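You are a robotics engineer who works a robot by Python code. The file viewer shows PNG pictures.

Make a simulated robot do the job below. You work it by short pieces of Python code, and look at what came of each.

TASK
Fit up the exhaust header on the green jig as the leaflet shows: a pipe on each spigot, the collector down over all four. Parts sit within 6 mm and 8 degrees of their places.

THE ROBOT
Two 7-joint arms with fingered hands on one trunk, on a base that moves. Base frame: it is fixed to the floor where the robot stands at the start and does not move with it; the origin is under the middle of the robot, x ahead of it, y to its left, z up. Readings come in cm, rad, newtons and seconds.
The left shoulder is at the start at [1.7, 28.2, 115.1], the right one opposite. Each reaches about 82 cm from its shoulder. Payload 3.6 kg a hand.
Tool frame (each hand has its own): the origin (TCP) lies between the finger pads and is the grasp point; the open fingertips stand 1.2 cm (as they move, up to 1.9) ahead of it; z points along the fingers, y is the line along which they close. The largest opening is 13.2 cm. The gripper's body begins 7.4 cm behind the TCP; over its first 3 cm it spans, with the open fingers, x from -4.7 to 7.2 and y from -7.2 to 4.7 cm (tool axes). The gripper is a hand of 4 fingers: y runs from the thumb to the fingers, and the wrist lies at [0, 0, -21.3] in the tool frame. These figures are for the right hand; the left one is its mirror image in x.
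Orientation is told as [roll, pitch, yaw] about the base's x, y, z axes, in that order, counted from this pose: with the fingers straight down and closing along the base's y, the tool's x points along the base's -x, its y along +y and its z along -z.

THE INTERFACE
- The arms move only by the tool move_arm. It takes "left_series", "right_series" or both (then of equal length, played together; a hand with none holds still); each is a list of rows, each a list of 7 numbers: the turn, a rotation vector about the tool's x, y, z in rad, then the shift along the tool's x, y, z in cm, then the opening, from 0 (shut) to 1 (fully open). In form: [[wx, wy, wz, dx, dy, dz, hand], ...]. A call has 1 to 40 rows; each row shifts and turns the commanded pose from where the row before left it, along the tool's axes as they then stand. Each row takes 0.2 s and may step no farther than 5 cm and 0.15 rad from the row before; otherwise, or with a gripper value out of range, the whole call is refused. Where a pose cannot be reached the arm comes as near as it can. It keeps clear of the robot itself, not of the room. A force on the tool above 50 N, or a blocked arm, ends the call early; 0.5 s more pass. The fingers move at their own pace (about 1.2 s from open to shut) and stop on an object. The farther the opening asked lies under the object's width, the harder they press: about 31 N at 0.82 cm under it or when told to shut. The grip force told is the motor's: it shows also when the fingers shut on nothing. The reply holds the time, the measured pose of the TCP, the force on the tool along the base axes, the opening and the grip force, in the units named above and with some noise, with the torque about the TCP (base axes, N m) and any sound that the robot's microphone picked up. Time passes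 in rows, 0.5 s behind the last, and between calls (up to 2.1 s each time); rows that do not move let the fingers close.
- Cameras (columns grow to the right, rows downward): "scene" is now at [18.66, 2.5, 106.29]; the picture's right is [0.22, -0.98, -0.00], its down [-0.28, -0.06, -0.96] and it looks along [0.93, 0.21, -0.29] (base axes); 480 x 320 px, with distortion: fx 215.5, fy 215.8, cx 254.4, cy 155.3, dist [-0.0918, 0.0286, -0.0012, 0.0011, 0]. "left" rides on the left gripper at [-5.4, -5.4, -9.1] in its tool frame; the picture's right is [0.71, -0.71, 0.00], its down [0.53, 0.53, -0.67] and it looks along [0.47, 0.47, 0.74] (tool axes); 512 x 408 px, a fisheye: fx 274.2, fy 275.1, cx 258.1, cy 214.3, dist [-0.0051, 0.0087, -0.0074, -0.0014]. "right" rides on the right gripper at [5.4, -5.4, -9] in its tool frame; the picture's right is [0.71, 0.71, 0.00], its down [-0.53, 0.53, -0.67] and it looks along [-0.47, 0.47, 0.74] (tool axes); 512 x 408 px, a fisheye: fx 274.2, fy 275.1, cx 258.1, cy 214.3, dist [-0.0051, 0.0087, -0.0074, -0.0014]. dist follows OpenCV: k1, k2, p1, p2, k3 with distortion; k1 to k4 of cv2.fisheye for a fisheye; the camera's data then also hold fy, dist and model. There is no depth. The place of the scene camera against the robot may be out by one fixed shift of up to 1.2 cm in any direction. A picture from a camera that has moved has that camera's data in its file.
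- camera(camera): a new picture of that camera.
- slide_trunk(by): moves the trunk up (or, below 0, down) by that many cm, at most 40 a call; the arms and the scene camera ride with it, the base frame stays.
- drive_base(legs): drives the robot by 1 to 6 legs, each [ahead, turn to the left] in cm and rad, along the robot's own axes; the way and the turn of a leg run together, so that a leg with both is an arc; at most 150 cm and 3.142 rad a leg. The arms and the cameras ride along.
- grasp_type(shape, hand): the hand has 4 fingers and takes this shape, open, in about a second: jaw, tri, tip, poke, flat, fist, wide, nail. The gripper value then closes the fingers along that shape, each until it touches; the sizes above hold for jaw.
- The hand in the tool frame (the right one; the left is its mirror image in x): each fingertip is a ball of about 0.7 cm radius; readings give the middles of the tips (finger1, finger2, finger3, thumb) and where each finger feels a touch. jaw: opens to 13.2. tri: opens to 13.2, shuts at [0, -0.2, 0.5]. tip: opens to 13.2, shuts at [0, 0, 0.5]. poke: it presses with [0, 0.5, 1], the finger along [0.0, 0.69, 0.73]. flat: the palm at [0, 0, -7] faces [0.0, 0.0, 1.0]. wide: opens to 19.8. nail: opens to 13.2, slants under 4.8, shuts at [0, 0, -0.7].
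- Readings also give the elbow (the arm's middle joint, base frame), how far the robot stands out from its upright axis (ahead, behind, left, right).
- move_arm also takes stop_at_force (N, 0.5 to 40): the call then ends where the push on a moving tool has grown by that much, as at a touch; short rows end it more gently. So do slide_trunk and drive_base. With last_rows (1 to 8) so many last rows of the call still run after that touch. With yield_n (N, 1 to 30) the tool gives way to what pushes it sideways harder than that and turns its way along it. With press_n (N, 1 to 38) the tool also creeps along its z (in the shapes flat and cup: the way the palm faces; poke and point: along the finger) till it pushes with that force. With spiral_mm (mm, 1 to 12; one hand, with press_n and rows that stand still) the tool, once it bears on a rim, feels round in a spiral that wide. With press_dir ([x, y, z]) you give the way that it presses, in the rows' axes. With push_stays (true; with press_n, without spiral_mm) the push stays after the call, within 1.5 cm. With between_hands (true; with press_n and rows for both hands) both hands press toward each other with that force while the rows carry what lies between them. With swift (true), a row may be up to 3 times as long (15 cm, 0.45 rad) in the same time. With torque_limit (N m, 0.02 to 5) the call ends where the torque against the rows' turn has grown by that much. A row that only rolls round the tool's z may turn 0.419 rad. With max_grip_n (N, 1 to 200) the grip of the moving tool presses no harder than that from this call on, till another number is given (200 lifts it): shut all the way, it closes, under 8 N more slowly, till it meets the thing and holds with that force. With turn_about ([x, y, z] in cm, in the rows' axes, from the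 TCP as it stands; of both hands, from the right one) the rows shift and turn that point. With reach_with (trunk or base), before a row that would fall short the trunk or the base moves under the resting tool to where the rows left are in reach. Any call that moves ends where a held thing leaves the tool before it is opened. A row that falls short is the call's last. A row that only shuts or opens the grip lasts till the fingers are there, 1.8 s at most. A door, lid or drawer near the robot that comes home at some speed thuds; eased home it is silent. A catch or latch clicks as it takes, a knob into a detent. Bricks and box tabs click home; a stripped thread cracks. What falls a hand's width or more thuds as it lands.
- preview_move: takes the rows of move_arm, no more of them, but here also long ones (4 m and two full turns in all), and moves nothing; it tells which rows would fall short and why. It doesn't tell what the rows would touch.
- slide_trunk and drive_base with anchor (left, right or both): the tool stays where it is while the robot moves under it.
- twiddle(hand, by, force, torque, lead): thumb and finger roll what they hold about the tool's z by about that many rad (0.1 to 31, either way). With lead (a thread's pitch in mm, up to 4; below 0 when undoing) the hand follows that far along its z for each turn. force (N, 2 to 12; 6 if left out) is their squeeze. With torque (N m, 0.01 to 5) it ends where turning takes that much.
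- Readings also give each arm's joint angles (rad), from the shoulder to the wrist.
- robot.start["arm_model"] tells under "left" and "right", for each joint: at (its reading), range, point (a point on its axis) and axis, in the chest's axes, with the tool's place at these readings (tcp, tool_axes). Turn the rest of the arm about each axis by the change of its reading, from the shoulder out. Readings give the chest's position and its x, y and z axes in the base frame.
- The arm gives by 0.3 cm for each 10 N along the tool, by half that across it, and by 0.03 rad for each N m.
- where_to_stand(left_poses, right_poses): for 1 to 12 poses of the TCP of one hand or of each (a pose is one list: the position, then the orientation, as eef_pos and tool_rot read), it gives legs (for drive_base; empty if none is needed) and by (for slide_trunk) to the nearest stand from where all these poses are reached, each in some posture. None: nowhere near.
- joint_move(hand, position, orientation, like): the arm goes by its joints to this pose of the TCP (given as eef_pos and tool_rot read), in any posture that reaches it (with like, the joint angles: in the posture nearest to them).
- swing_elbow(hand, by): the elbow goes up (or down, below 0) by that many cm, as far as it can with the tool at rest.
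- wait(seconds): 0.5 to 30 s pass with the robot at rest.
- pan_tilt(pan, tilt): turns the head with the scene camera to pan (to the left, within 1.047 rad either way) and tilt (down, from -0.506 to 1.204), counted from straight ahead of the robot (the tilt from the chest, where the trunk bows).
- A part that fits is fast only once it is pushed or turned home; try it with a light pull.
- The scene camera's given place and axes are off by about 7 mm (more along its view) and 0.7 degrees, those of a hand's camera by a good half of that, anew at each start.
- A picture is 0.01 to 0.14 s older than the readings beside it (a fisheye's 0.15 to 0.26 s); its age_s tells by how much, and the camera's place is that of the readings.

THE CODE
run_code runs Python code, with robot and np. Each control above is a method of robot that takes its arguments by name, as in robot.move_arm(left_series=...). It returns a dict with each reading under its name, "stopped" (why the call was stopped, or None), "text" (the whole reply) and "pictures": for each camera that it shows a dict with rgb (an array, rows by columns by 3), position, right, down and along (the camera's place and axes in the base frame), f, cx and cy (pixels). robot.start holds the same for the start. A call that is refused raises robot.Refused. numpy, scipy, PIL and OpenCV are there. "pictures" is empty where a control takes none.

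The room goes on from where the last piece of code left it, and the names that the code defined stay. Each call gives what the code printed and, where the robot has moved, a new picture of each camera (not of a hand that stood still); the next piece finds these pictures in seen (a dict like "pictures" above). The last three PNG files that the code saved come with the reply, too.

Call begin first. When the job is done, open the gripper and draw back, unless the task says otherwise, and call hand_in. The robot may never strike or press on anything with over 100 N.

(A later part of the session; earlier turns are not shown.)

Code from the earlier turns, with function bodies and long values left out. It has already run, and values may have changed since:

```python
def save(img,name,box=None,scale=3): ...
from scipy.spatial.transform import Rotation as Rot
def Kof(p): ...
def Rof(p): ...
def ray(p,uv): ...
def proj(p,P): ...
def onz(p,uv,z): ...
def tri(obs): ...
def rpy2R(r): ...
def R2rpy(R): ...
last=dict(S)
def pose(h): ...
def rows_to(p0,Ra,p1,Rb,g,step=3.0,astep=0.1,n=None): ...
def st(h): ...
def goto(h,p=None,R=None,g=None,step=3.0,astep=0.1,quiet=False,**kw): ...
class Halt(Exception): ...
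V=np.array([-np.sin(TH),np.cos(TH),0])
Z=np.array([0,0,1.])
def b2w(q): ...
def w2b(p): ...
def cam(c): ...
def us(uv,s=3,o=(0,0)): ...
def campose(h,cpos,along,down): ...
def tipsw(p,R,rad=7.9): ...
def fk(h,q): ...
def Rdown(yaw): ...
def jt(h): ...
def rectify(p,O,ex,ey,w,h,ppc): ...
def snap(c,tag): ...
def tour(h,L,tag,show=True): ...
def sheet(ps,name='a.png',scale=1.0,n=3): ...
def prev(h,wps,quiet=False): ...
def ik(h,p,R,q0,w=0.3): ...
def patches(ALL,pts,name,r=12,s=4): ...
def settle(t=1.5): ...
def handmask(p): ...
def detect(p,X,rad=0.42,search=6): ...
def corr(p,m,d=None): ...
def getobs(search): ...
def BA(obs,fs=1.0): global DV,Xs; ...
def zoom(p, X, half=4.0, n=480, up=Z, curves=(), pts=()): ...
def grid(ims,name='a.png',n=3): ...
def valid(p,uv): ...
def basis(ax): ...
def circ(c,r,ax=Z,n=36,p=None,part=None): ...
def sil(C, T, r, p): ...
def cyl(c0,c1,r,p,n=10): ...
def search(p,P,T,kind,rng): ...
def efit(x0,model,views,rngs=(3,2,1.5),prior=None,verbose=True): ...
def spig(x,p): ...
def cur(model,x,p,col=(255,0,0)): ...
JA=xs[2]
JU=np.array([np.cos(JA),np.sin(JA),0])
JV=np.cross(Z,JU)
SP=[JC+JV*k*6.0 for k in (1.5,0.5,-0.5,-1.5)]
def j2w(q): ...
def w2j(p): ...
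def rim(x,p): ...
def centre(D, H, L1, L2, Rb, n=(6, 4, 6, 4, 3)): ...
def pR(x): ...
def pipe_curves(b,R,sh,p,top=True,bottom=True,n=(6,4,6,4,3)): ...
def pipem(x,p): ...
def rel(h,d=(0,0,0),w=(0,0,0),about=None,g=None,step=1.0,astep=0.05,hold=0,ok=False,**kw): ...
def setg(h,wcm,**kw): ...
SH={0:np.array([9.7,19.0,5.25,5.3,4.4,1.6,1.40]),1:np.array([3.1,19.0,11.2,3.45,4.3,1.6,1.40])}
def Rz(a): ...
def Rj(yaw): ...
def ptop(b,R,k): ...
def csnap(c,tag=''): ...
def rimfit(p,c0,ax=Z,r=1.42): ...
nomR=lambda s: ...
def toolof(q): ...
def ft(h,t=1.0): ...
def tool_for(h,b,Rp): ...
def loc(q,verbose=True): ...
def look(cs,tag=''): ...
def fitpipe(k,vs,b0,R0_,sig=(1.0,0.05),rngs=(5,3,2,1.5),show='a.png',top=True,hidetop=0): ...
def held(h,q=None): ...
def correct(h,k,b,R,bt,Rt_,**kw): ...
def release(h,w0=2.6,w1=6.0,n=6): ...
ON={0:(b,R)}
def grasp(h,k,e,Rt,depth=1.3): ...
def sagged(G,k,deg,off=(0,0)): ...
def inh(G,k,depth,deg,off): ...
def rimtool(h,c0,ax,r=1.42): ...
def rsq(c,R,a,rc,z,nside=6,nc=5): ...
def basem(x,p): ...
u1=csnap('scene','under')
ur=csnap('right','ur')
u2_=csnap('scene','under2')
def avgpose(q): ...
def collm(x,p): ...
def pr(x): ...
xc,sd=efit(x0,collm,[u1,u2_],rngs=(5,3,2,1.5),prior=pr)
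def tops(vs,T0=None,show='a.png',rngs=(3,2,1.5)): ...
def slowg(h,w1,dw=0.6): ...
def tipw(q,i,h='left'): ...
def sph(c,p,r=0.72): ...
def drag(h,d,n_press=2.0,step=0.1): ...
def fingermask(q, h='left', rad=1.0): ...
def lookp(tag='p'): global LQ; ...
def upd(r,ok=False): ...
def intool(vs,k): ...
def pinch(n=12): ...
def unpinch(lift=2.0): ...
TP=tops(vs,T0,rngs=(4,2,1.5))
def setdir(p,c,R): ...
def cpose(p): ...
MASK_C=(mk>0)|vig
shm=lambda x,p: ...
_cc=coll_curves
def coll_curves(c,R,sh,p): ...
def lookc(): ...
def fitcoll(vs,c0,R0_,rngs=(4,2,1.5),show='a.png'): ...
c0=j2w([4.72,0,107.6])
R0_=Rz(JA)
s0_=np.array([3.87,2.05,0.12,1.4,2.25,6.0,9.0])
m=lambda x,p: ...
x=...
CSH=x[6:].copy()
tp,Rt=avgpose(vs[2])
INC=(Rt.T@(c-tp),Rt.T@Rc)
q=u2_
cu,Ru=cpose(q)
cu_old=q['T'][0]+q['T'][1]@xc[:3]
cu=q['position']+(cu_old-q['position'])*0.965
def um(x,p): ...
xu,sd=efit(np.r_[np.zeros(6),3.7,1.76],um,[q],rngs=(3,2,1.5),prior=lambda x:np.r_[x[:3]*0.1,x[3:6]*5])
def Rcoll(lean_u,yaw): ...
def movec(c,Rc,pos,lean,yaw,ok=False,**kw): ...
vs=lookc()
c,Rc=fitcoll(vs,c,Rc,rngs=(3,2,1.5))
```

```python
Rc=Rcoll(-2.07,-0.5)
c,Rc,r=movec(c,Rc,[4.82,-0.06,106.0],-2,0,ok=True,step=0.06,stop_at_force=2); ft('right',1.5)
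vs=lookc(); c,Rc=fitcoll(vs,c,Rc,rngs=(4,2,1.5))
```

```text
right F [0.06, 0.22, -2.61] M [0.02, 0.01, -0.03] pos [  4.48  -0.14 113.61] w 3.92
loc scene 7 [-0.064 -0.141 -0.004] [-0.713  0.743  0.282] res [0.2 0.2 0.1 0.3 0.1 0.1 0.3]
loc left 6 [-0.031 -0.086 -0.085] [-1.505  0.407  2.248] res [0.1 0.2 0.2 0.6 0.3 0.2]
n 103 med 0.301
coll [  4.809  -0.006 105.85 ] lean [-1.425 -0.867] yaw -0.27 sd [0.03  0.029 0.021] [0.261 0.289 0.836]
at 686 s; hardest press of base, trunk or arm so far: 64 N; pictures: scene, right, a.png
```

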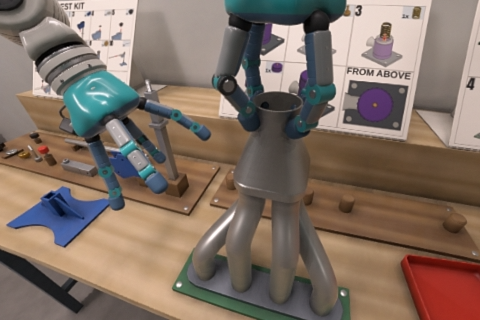

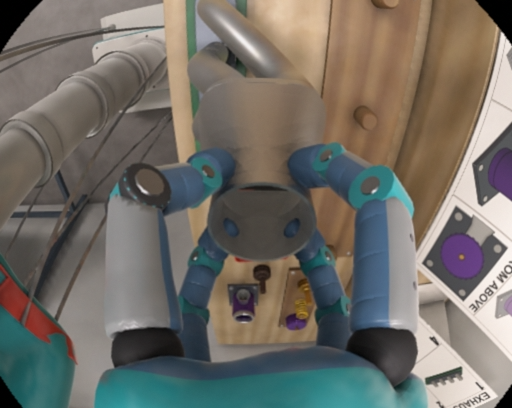

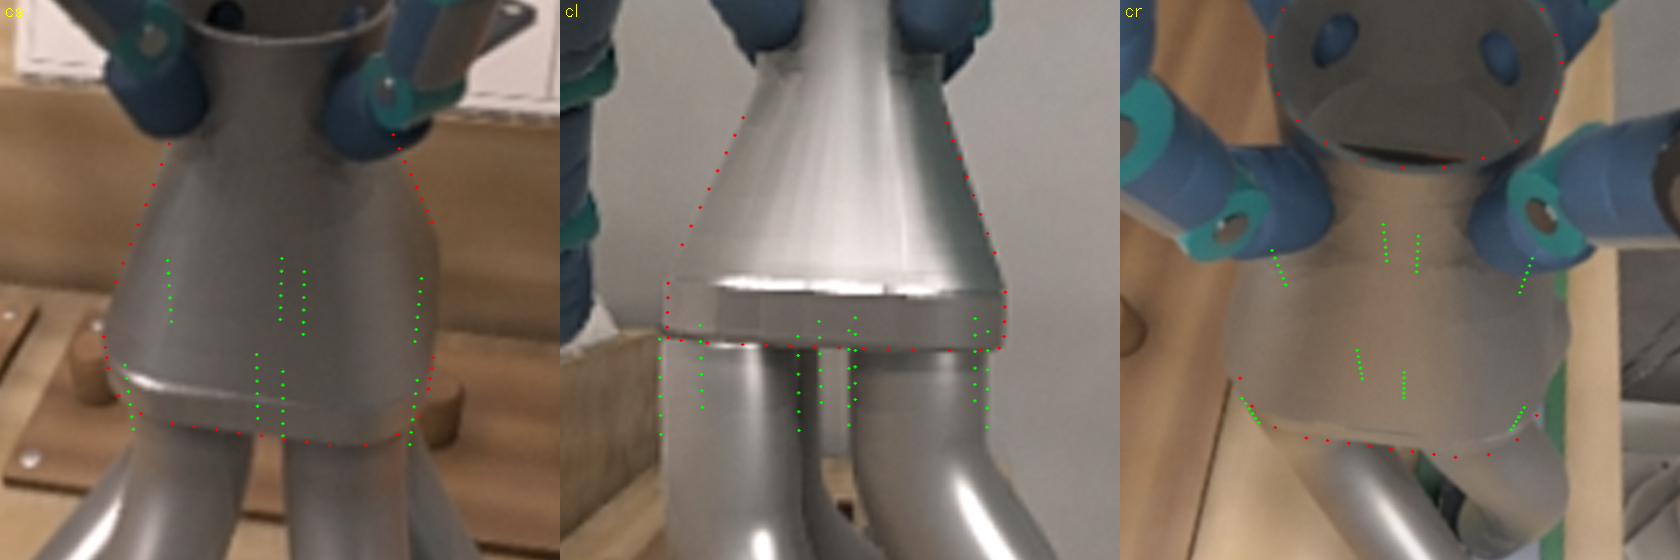

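```python
c=j2w([4.82,-0.04,105.85]); Rc=Rcoll(-2,-0.2)
c,Rc,r=movec(c,Rc,[5.2,0.02,106.0],-2,-1,ok=True,step=0.06,stop_at_force=2.5); ft('right',1.0)
if not r['stopped']:
    c,Rc,r=movec(c,Rc,[5.2,0.02,105.5],-0.5,-1,ok=True,step=0.05,stop_at_force=2.5); ft('right',1.5)
vs=lookc(); c,Rc=fitcoll(vs,c,Rc,rngs=(4,2,1.5))
```

```text
right F [-0.18, -0.31, -3.01] M [-0.02, 0.04, 0.0] pos [  4.74  -0.06 113.72] w 3.92
right F [-0.45, -0.26, -2.96] M [0.01, 0.01, -0.01] pos [  5.     0.01 113.08] w 3.92
loc scene 7 [-0.059 -0.142 -0.006] [-0.717  0.746  0.41 ] res [0.1 0.2 0.1 0.3 0.  0.1 0.3]
loc left 6 [-0.033 -0.085 -0.084] [-1.549  0.417  2.45 ] res [0.1 0.2 0.2 0.5 0.3 0.2]
n 100 med 0.259
coll [  5.243   0.174 105.301] lean [-2.03  -1.754] yaw 0.93 sd [0.027 0.021 0.021] [0.201 0.398 0.821]
at 693 s; hardest press of base, trunk or arm so far: 64 N; pictures: scene, right, a.png
```

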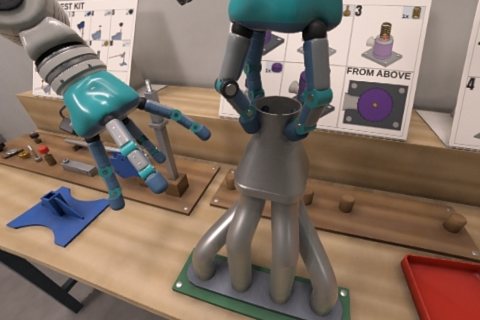

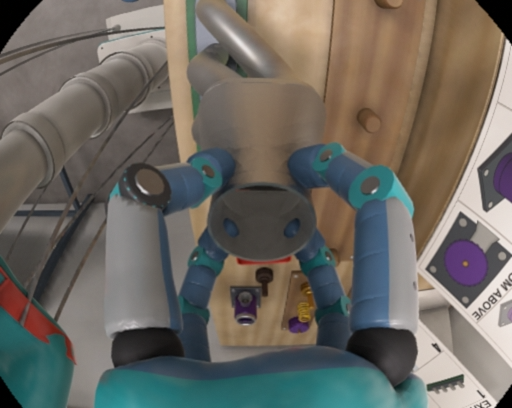

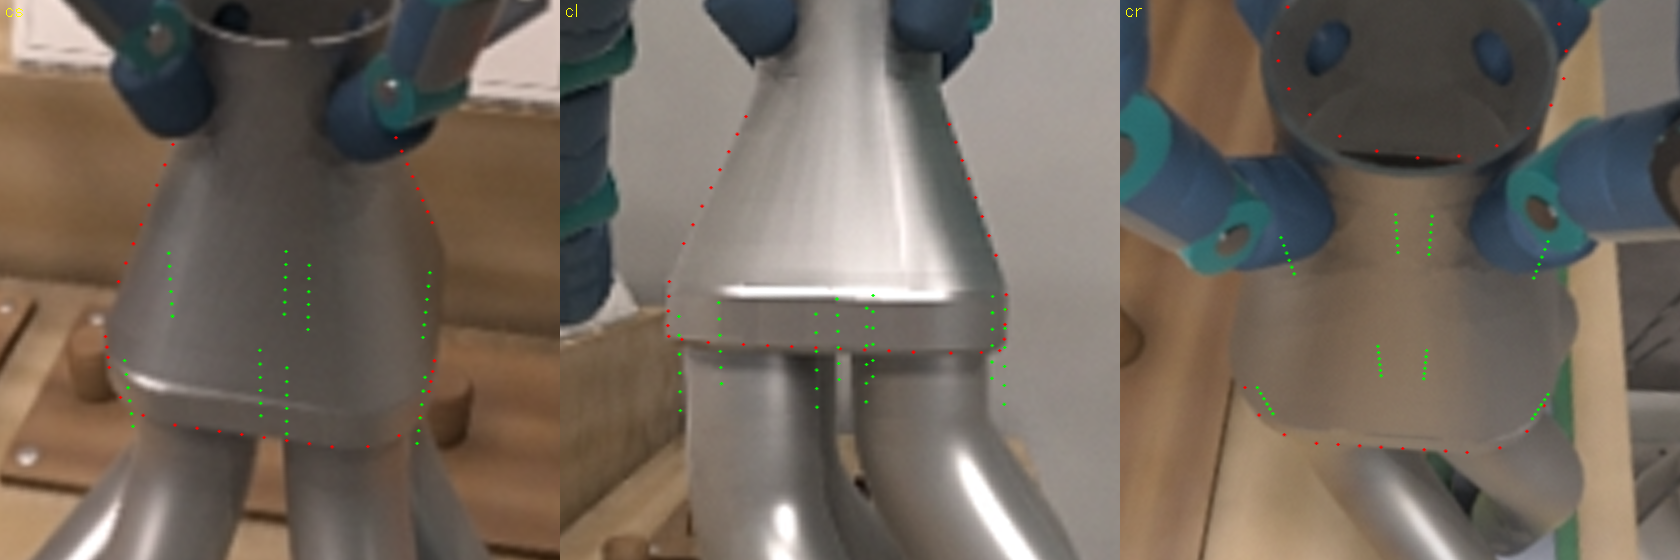

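```python
c=j2w([5.17,0.04,105.36]); Rc=Rcoll(-0.7,-0.8)
c,Rc,r=movec(c,Rc,[4.78,0.0,105.25],0,0,ok=True,step=0.06,stop_at_force=3); ft('right',1.0)
z0=last['right_eef_pos'][2]
if not r['stopped']:
    r=rel('right',-Z*2.0,step=0.08,stop_at_force=3,ok=True); ft('right',1.5)
c=c-Z*(z0-last['right_eef_pos'][2])
vs=lookc(); c,Rc=fitcoll(vs[:2],c,Rc,rngs=(4,2,1.5))
```

```text
right F [1.18, 0.37, -2.47] M [0.02, -0.1, -0.01] pos [  4.86  -0.12 112.78] w 3.94
STOPPED: stopped in row 6 (right hand): the force on the tool changed by as much as was asked; the commanded pose now lies on the row's line, as far along as the tool got
right F [1.14, 0.55, 0.69] M [-0.04, -0.02, 0.04] pos [  4.91  -0.06 112.54] w 3.94
loc scene 7 [-0.058 -0.138 -0.008] [-0.703  0.808  0.123] res [0.1 0.2 0.1 0.2 0.1 0.2 0.2]
loc left 6 [-0.03  -0.085 -0.086] [-1.57   0.357  2.395] res [0.1 0.2 0.2 0.7 0.3 0.2]
n 81 med 0.255
coll [  4.96    0.009 104.857] lean [-1.313 -0.695] yaw 0.71 sd [0.035 0.039 0.027] [0.636 0.6   0.983]
at 699 s; hardest press of base, trunk or arm so far: 64 N; pictures: scene, right, a.png
```

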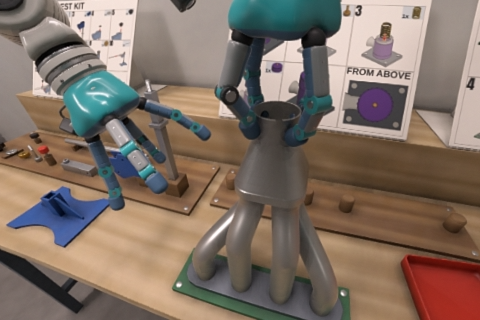

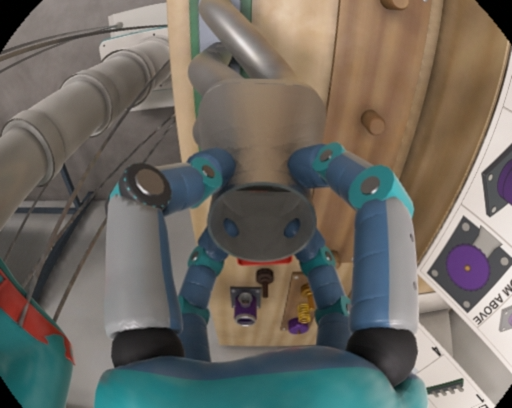

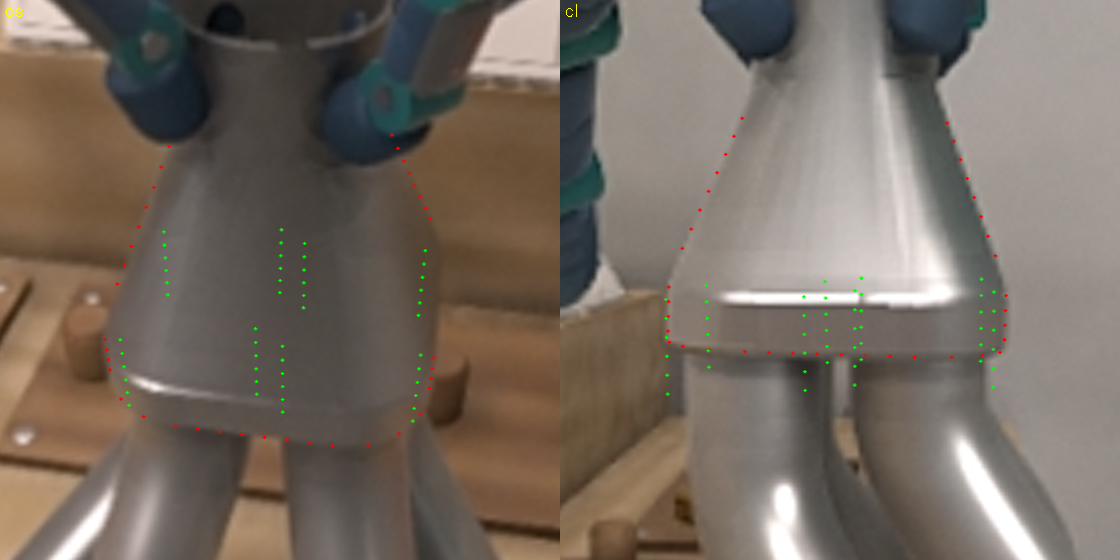

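```python
a0=csnap('left','k0')
r=upd(robot.move_arm(right_series=[[0,0,0,0,0,0,0.0]]*12,press_n=8)); st('right'); print([l for l in r['text'].split('\n') if any(s in l for s in('sound','click','heard','sank','press'))])
ft('right',1.0)
vs=lookc(); c,Rc=fitcoll(vs[:2],c,Rc,rngs=(4,2,1.5),show=None)
grid([zoom(q,j2w([4.9,0,106]),half=6,n=700) for q in (dict(a0,position=vs[1]['position'],right=vs[1]['right'],down=vs[1]['down'],along=vs[1]['along']),vs[1])],n=2)
```

```text
right pos [50.88, 43.92, 112.36] rot [-0.009, 0.015, -2.096] F [1.6, 1.2, 6.2] M [-0.09, 0.09, 0.04] w 3.94 gf 30.9 t 702.1
['hardest press of base, trunk or arm so far: 64 N']
right F [1.39, 0.13, 6.0] M [-0.06, 0.1, -0.05] pos [  4.93  -0.06 112.36] w 3.94
loc scene 7 [-0.05  -0.146 -0.012] [-0.664  0.936  0.251] res [0.1 0.2 0.1 0.2 0.1 0.2 0.2]
loc left 6 [-0.032 -0.086 -0.093] [-1.509  0.265  2.375] res [0.1 0.1 0.2 0.4 0.2 0.2]
n 80 med 0.285
coll [  4.922   0.01  104.789] lean [-0.952 -0.033] yaw 1.72 sd [0.032 0.036 0.027] [0.653 0.547 0.895]
at 703 s; hardest press of base, trunk or arm so far: 64 N; pictures: scene, a.png
```

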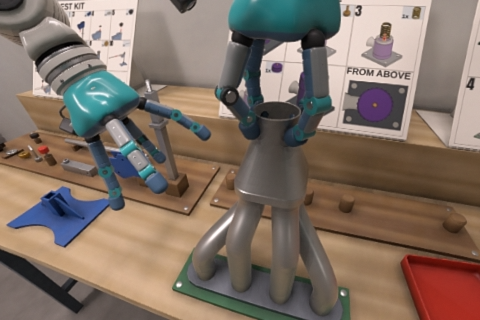

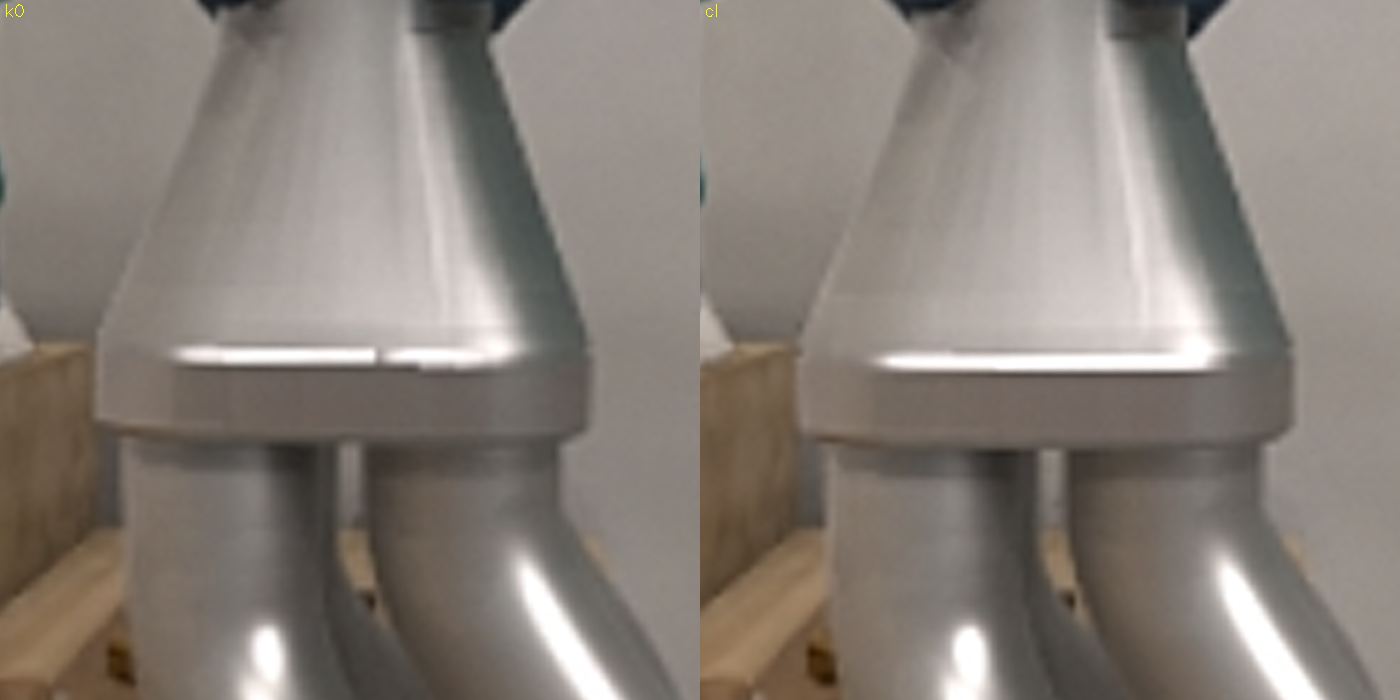

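```python
rel('right',Z*0.17,step=0.05); ft('right',1.0)
release('right',3.9,7.5,9); ft('right',0.8)
rel('right',Z*6,step=0.7,stop_at_force=3); slowg('right',13.2,dw=1.5); settle(2.0)
vs=look(['scene','left','right'],'f'); c,Rc=fitcoll(vs[:2],c+0.15*JU,Rc,rngs=(5,3,2,1.5))
```

```text
right F [1.41, 0.03, 2.55] M [-0.1, 0.02, 0.03] pos [  4.69  -0.07 112.37] w 3.93
right F [-0.18, -0.05, 0.07] M [0.0, 0.0, 0.02] pos [  4.7   -0.09 112.39] w 7.44
loc scene 7 [-0.051 -0.143 -0.011] [-0.79   0.804  0.199] res [0.2 0.2 0.1 0.3 0.1 0.2 0.2]
loc left 6 [-0.025 -0.087 -0.09 ] [-1.509  0.244  2.146] res [0.1 0.1 0.2 0.4 0.3 0.2]
loc right 6 [-0.02   0.016  0.082] [-1.059 -0.459  0.108] res [0.3 0.2 0.3 0.1 0.1 0.1]
n 79 med 0.204
coll [  5.167   0.028 104.745] lean [ 0.957 -0.916] yaw 1.36 sd [0.03  0.041 0.03 ] [0.584 0.528 0.971]
at 719 s; hardest press of base, trunk or arm so far: 64 N; pictures: scene, right, a.png
```

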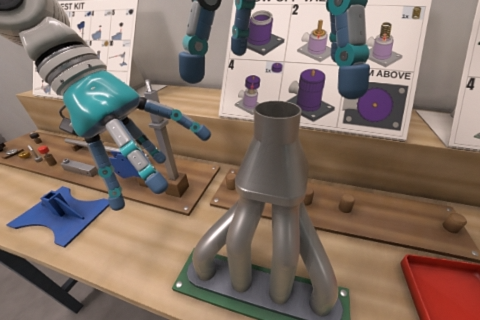

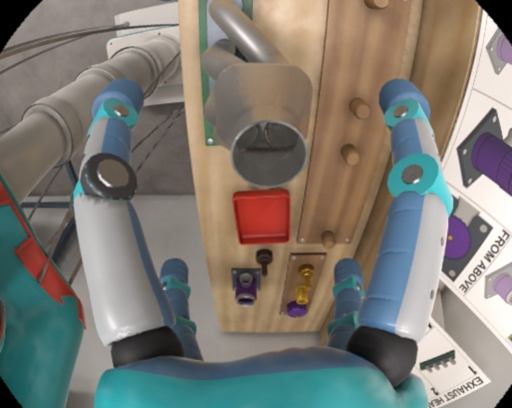

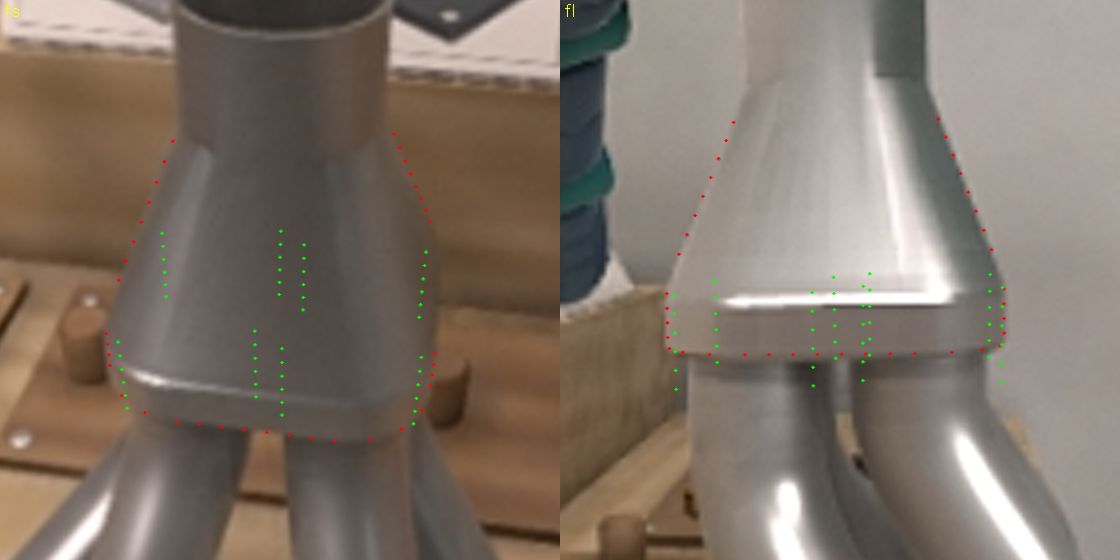

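```python
FV=list(vs)
for pos,y in [([3,0,122],-50),([3,-3,122],-100)]:
    r=prev('right',[(j2w(pos),Rj(np.radians(y)))]); assert 'short' not in r['text']
    rel('right',Z*max(0,122-last['right_eef_pos'][2]),step=1.5)
    goto('right',j2w(pos),Rj(np.radians(y)),quiet=True); settle(); FV+=look(['right'],'f%d'%y)
def fullcoll(c,R,p):
    a,rc,z0,hb,rn,hn,H=CSH; out=[]
    if p['cam']=='right':
        P,T,N=rsq(np.zeros(3),np.eye(3),a,rc,0,8,3); m=(N@p['dirn'])>0.25
        out.append((c+(P[m]+Z*z0)@R.T,T[m]@R.T,'edge'))
    else:
        out+=_cc(c,R,CSH,p); out.append(cyl(c+R[:,2]*6.6,c+R[:,2]*8.6,2.3,p,6)+('edge',))
    return out
for q in FV: setdir(q,c,Rc)
c0=c.copy(); R0_=Rcoll(1,0)
def mm(x,p):
    cc=c0+x[:3]; R=Rot.from_rotvec(x[3:6]).as_matrix()@R0_; out=fullcoll(cc,R,p)
    if p['cam']!='left': out.append(circ(cc+R[:,2]*x[6],x[7],R[:,2],n=28)+('ridge',))
    return out
x,sd=efit(np.r_[np.zeros(6),9.15,2.22],mm,FV,rngs=(4,3,2,1.5),prior=lambda x:np.r_[x[:3]/0.5*.3,x[3:6]/0.02*.3,(x[6]-9.15)*3,(x[7]-2.22)*10])
cF=c0+x[:3]; RF=Rot.from_rotvec(x[3:6]).as_matrix()@R0_
print('base',w2j(cF)+[0,0,.12],'top',w2j(cF+RF[:,2]*x[6]),'lean',np.degrees([RF[:,2]@JU,RF[:,2]@JV]),'yaw',np.degrees(np.arctan2(RF[:,0]@JV,RF[:,0]@JU)),x[6:],sd)
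grid([zoom(q,cF+Z*4,half=7,curves=cur(mm,x,q)) for q in FV])
```

```text
every row is in reach
loc right 9 [0.026 0.034 0.099] [ 1.029 -1.16   0.18 ] res [0.1 0.1 0.1 0.1 0.1 0.1 0.1 0.  0.1]
every row is in reach
loc right 9 [-0.029  0.003 -0.009] [-0.208  0.546  0.171] res [0.1 0.  0.1 0.1 0.1 0.2 0.  0.1 0. ]
n 255 med 0.285
base [  5.117  -0.036 104.877] top [  5.423  -0.054 113.789] lean [ 1.945 -0.114] yaw 0.031658128989406516 [9.036 2.23 ] [0.015 0.016 0.021 0.002 0.002 0.008 0.025 0.008]
at 729 s; hardest press of base, trunk or arm so far: 64 N; pictures: scene, right, a.png
```

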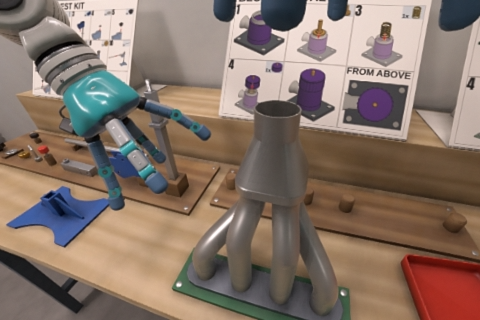

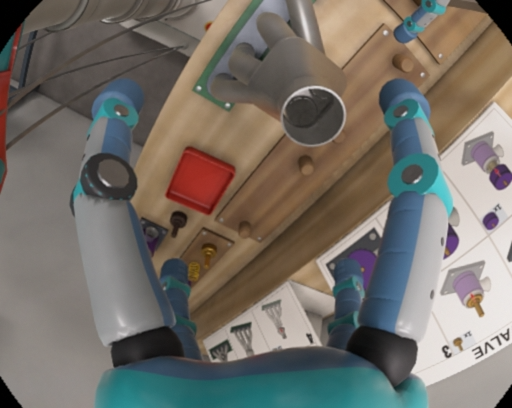

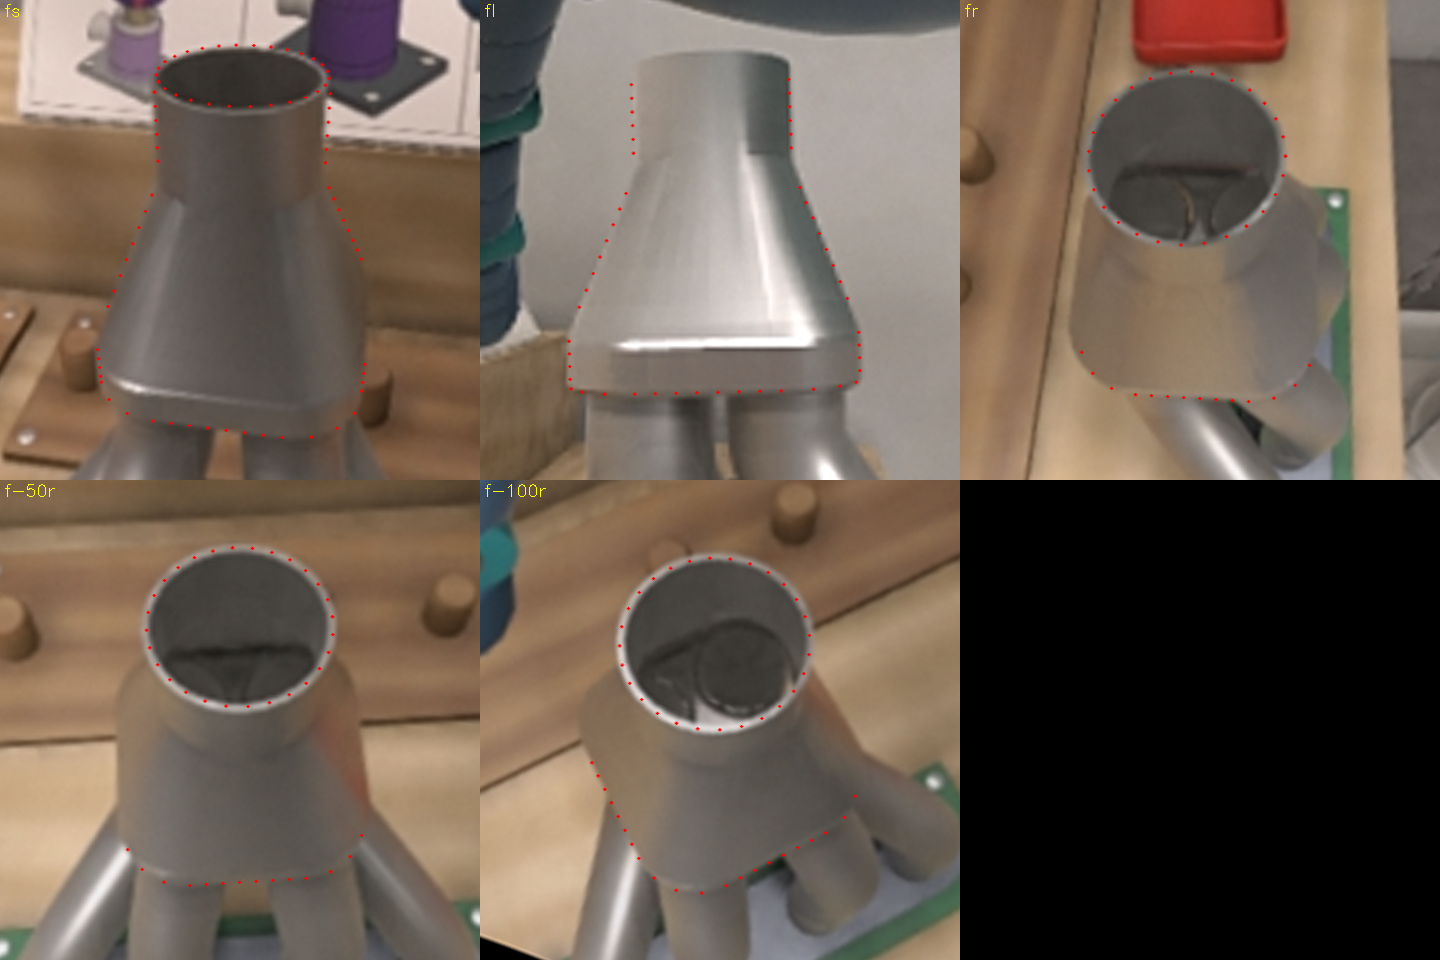

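```python
Rn=Rj(np.radians(-90)); pc=j2w([5.22,-0.04,108.7])
r=prev('right',[(pc+Z*12,Rn),(pc,Rn)]); assert 'short' not in r['text']
goto('right',pc+Z*12,Rn,quiet=True,step=1); slowg('right',9,dw=1.0)
goto('right',pc+Z*6,Rn,quiet=True,step=0.7,stop_at_force=2); settle(1.0)
goto('right',pc,Rn,step=0.4,stop_at_force=2); slowg('right',7.5,dw=0.3); ft('right'); print(last.get('right_touch'),last['right_fingertips'])
def cstate(show='a.png'):
    global c,Rc
    vs=look(['scene','left'],'g'); c,Rc=fitcoll(vs,c,Rc,rngs=(7,4,2,1.5),show=show); return vs
c,Rc=cF,RF; vs=cstate()
```

```text
every row is in reach
right pos [51.33, 43.94, 108.6] rot [0.0, 0.004, -1.341] F [0.3, -0.2, 0.4] M [-0.01, -0.03, 0.02] w 8.86 gf 0.0 t 741.1
  err [ 0.174 -0.07  -0.1  ] 0.0053
right F [-0.26, 0.07, -0.05] M [0.04, 0.02, -0.03] pos [  5.36  -0.15 108.62] w 7.46
None [[4.42, 0.01, 0.52], [0.02, 4.41, 0.49], [-4.34, -0.02, 0.5], [0.03, -4.43, 0.53]]
loc scene 7 [-0.05  -0.146 -0.008] [-0.628  1.024  0.149] res [0.1 0.2 0.1 0.1 0.1 0.1 0.1]
loc left 6 [-0.026 -0.095 -0.095] [-1.576  0.345  2.218] res [0.1 0.1 0.2 0.5 0.3 0.3]
n 79 med 0.241
coll [  5.212   0.048 104.71 ] lean [-0.008 -0.321] yaw 2.41 sd [0.031 0.031 0.025] [0.521 0.588 0.889]
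at 744 s; hardest press of base, trunk or arm so far: 64 N; pictures: scene, right, a.png
```

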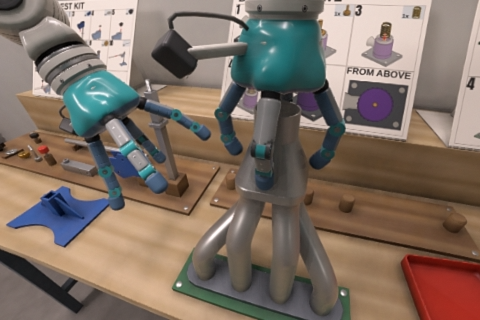

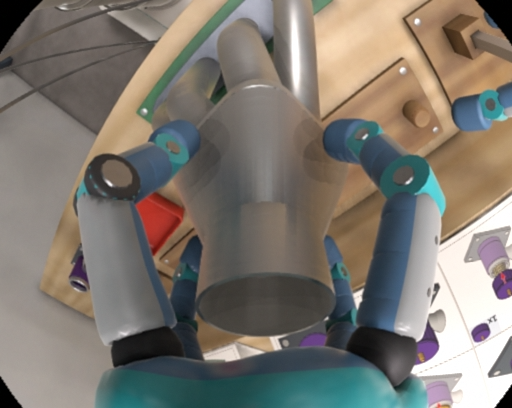

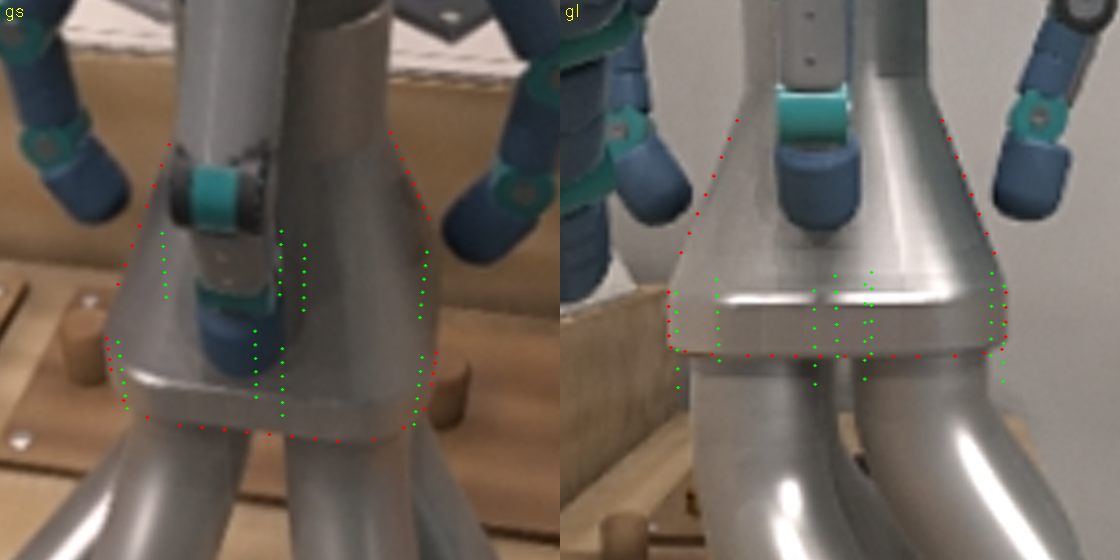

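```python
def side(q,x0,show=None):
    setdir(q,cF,RF)
    def m(x,p): return fullcoll(cF+x[0]*JU+x[1]*Z,Rot.from_rotvec(JV*x[2]).as_matrix()@RF,p)
    x,sd=efit(x0,m,[q],rngs=(6,3,2,1.5),verbose=False,prior=lambda x:(x-x0)*np.array([.2,.2,3]))
    b=w2j(cF)+[x[0],0,x[1]+.12]; ln=1.945+np.degrees(x[2]); print('side: base u %.2f z %.2f lean %.2f top u %.2f'%(b[0],b[2],ln,b[0]+9*np.radians(ln)))
    if show: grid([zoom(q,cF+Z*3,half=7,n=600,curves=cur(m,x,q))],show,n=1)
    return x
xs0=side(FV[1],np.zeros(3)); xs1=side(vs[1],xs0)
for dstep in (0.8,0.5,0.4):
    r=rel('right',-JU*dstep,step=0.06,stop_at_force=3,ok=True); ft('right',1.0)
    q=look(['left'],'g')[0]; xs1=side(q,xs1+np.array([-0.25,0.03,-0.01]),'a.png')
    if r['stopped'] or np.hypot(*last['right_mean force'][:2])>2.8: break
```

```text
side: base u 5.12 z 104.91 lean 1.73 top u 5.39
side: base u 5.12 z 104.89 lean 1.52 top u 5.36
right F [0.55, -0.27, 0.22] M [0.0, -0.03, 0.04] pos [  4.51   0.09 108.67] w 7.52
loc left 6 [-0.029 -0.091 -0.086] [-1.758  0.371  2.182] res [0.1 0.1 0.2 0.4 0.3 0.3]
side: base u 5.09 z 104.90 lean 1.71 top u 5.36
right F [2.64, 0.5, 1.52] M [0.03, -0.06, -0.02] pos [  3.92  -0.07 108.65] w 7.47
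loc left 7 [-0.04  -0.101 -0.084] [-0.975  0.015  2.759] res [0.2 0.2 0.1 0.4 0.4 0.5 0.3]
side: base u 4.72 z 104.95 lean 0.08 top u 4.73
right F [4.46, 1.18, 1.99] M [0.02, -0.12, 0.0] pos [  3.79  -0.04 108.8 ] w 7.48
loc left 7 [-0.031 -0.098 -0.119] [-1.15   0.209  2.211] res [0.1 0.2 0.2 0.3 0.6 0.5 0.3]
side: base u 4.59 z 105.01 lean -0.25 top u 4.55
at 754 s; hardest press of base, trunk or arm so far: 64 N; pictures: scene, right, a.png
```

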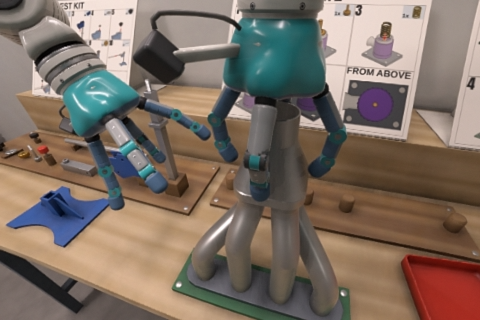

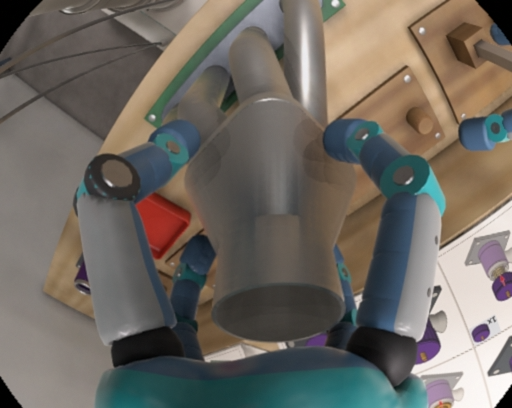

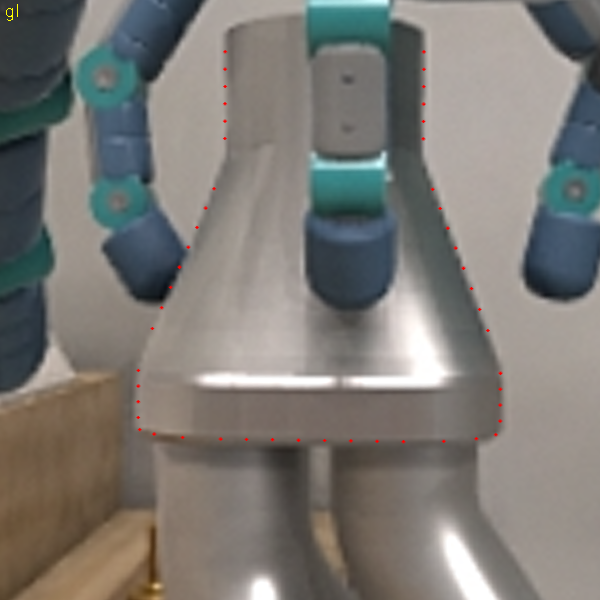

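```python
r=rel('right',-JU*0.35,step=0.05,stop_at_force=2.5,ok=True); ft('right',1.0)
q=look(['left'],'g')[0]; xs1=side(q,xs1+np.array([-0.1,0.03,-0.005]))
for dstep,dx in ((0.7,0.15),(0.6,0.25),(0.6,0.1)):
    rel('right',JU*dstep,step=0.03); ft('right',1.0)
    q=look(['left'],'g')[0]; xs1=side(q,xs1+np.array([dx,-0.03,0.008]),'a.png')
```

```text
right F [5.27, 1.64, 3.21] M [0.02, -0.2, -0.01] pos [  3.45  -0.08 108.87] w 7.49
loc left 7 [-0.032 -0.097 -0.087] [-0.902  0.174  2.267] res [0.1 0.1 0.1 0.4 0.5 0.4 0.2]
side: base u 4.33 z 105.08 lean -1.09 top u 4.16
right F [2.71, 0.99, 0.71] M [0.04, -0.05, -0.03] pos [  3.86  -0.17 108.71] w 7.49
loc left 7 [-0.021 -0.099 -0.087] [-1.183  0.049  1.807] res [0.1 0.3 0.2 0.4 0.7 0.5 0.2]
side: base u 4.63 z 104.99 lean -0.31 top u 4.59
right F [0.17, 0.06, 0.2] M [0.03, -0.04, 0.02] pos [  4.48   0.02 108.72] w 7.49
loc left 6 [-0.027 -0.095 -0.096] [-1.624  0.361  2.261] res [0.1 0.2 0.2 0.5 0.3 0.3]
side: base u 5.03 z 104.89 lean 1.29 top u 5.24
right F [0.16, 0.0, -0.18] M [-0.01, 0.0, 0.0] pos [  4.87  -0.14 108.58] w 7.48
loc left 6 [-0.026 -0.093 -0.081] [-1.663  0.398  2.152] res [0.1 0.1 0.2 0.5 0.3 0.2]
side: base u 5.05 z 104.88 lean 1.40 top u 5.27
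at 775 s; hardest press of base, trunk or arm so far: 64 N; pictures: scene, right, a.png
```

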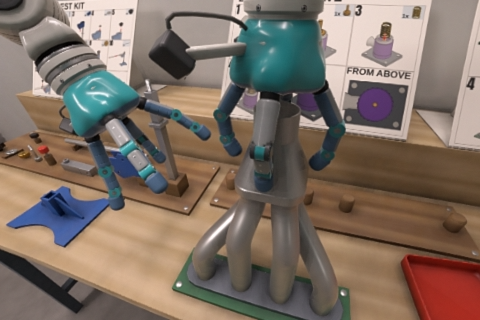

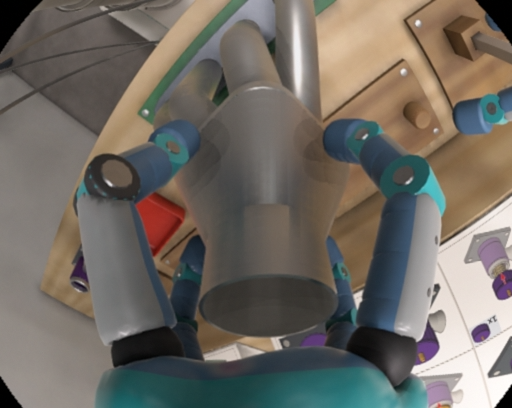

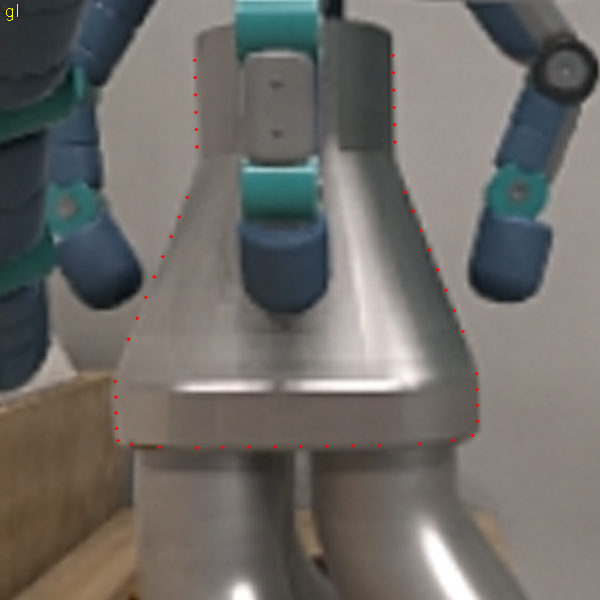

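```python
slowg('right',10,dw=0.6); rel('right',Z*8,step=0.6,stop_at_force=2); rel('right',Z*5,step=1.2); slowg('right',13.2,dw=1.5)
upd(robot.wait(seconds=25))
FV=look(['scene','left'],'F'); xs1=side(FV[1],xs1)
for pos,y in [([3,0,122],-50),([5,2,122],-135)]:
    goto('right',j2w(pos),Rj(np.radians(y)),quiet=True); settle(); FV+=look(['right'],'F%d'%y)
for q in FV: setdir(q,cF,RF)
c0=cF-0.07*JU; R0_=Rcoll(1.5,0)
x,sd=efit(np.r_[np.zeros(6),9.04,2.23],mm,FV,rngs=(4,3,2,1.5),prior=lambda x:np.r_[x[:3]/0.5*.3,x[3:6]/0.02*.3,(x[6]-9.04)*3,(x[7]-2.22)*10])
c2_=c0+x[:3]; R2_=Rot.from_rotvec(x[3:6]).as_matrix()@R0_
print('base',w2j(c2_)+[0,0,.12],'top',w2j(c2_+R2_[:,2]*x[6]),'lean',np.degrees([R2_[:,2]@JU,R2_[:,2]@JV]),'yaw',np.degrees(np.arctan2(R2_[:,0]@JV,R2_[:,0]@JU)))
ims=[]
for k,ps in {0:-46.8,1:-21,2:21,3:46.8}.items():
    b0=SP[k]+Z*87.25; Rk=Rot.from_rotvec(JV*0.016).as_matrix()@Rz(JA+np.radians(ps))
    def m(x,p):
        R=Rot.from_rotvec(x[3:]).as_matrix()@Rk; cs=pipe_curves(b0+x[:3],R,SH[k],p,top=False,n=(10,5,8,5,2)); return cs
    vv=[FV[0],FV[1],FV[2]] if k<2 else [FV[0],FV[2]]
    x_,sd=efit(np.zeros(6),m,vv,rngs=(2.5,1.5),prior=lambda x:np.r_[x[:3]/0.1,x[3:5]/0.01,x[5]/0.1]*0.3,verbose=False)
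    R=Rot.from_rotvec(x_[3:]).as_matrix()@Rk
    print(k,'foot',w2j(b0+x_[:3]),'top',w2j(ptop(b0+x_[:3],R,k)),'lean',np.degrees([R[:,2]@JU,R[:,2]@JV]),'psi',round(np.degrees(np.arctan2(R[:,0]@JV,R[:,0]@JU)),1),'nominal',ps)
grid([zoom(q,j2w([2.5,0,100]),half=16,n=600) for q in FV[:3]])
```

```text
loc scene 7 [-0.048 -0.148 -0.014] [-0.65   0.822  0.293] res [0.1 0.2 0.2 0.2 0.1 0.2 0.3]
loc left 6 [-0.029 -0.097 -0.1  ] [-1.751  0.34   2.38 ] res [0.1 0.2 0.2 0.4 0.3 0.2]
side: base u 5.08 z 104.84 lean 0.51 top u 5.16
loc right 9 [-0.133  0.     0.134] [0.14  1.069 0.123] res [0.1 0.1 0.1 0.1 0.1 0.1 0.  0.1 0.1]
loc right 6 [0.004 0.025 0.08 ] [-1.319 -0.883  0.437] res [0.2 0.1 0.2 0.1 0.1 0.2]
n 217 med 0.288
base [  5.052  -0.008 104.86 ] top [  5.284  -0.004 113.754] lean [1.473 0.026] yaw 0.02840060972280355
0 foot [-0.022  9.018 87.352] top [  7.075   1.636 106.067] lean [ 1.023 -1.293] psi -45.8 nominal -46.8
1 foot [ 0.041  3.002 87.177] top [  3.197   1.875 106.135] lean [0.855 0.109] psi -22.0 nominal -21
2 foot [ 0.008 -3.02  87.146] top [  3.399  -1.825 106.058] lean [1.54  0.157] psi 21.6 nominal 21
3 foot [ 0.028 -9.035 87.207] top [  7.184  -1.759 105.94 ] lean [1.188 0.985] psi 45.8 nominal 46.8
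at 818 s; hardest press of base, trunk or arm so far: 64 N; pictures: scene, right, a.png
```

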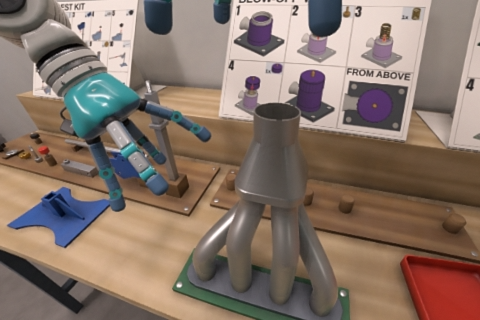

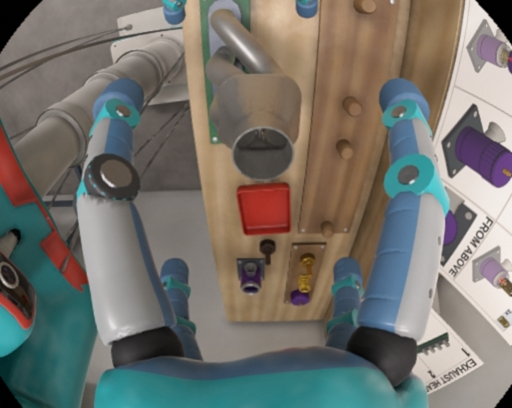

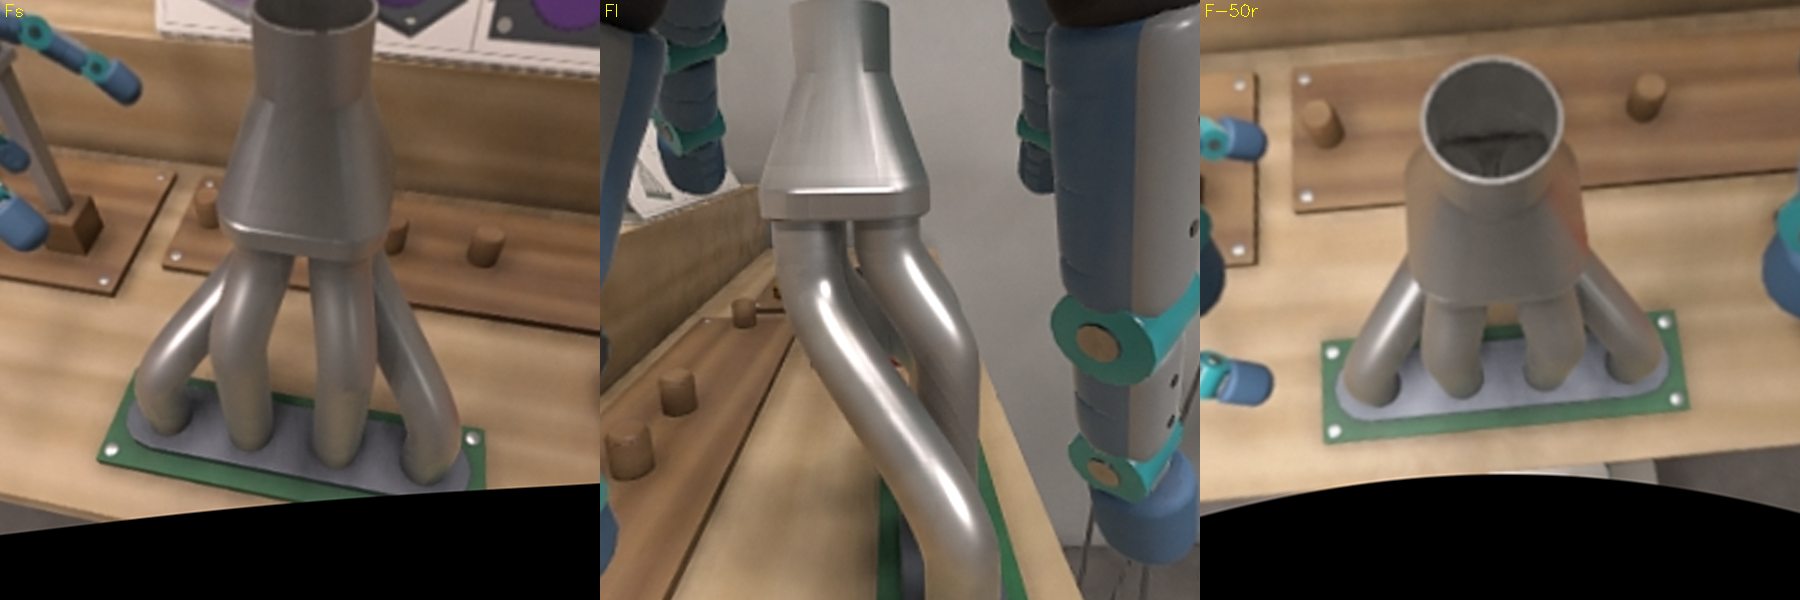

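```python
wr=[(j2w([5,2,127]),Rj(np.radians(-135))),(b2w([56,0,128]),Rj(np.radians(-120)))]
r=prev('right',wr); assert 'short' not in r['text']
for p,R in wr: goto('right',p,R,quiet=True,step=2)
jt('right')
p0,R0c=pose('left'); wl=[(p0+V*4+Z*4,R0c),(b2w([57,52,120]),R0c),(b2w([55,56,128]),Rdown(2.0))]
r=prev('left',wl); assert 'short' not in r['text']
for p,R in wl: goto('left',p,R,quiet=True,step=2)
jt('left'); ims=[]
for pan in (0.6,-0.7,0.05):
    upd(robot.pan_tilt(pan=pan,tilt=0.6)); ims.append(cam('scene'))
save(np.hstack([ims[0]['rgb'],ims[1]['rgb']]),'b.png',scale=1.7); save(ims[2]['rgb'],'a.png',scale=2.5)
```

```text
every row is in reach
right q [1.768, 1.379, -1.239, 2.257, -1.075, 1.607, -1.306] elbow(b) [ 45.345 -26.742 147.48 ] tcp(b) [ 55.988  -0.153 128.26 ]
every row is in reach
left q [2.051, 1.614, -1.669, 2.258, -1.072, 1.525, 1.398] elbow(b) [ 36.773  78.333 149.33 ] tcp(b) [ 55.03   56.092 128.02 ]
at 832 s; hardest press of base, trunk or arm so far: 64 N; pictures: scene, right, left, b.png, a.png
```

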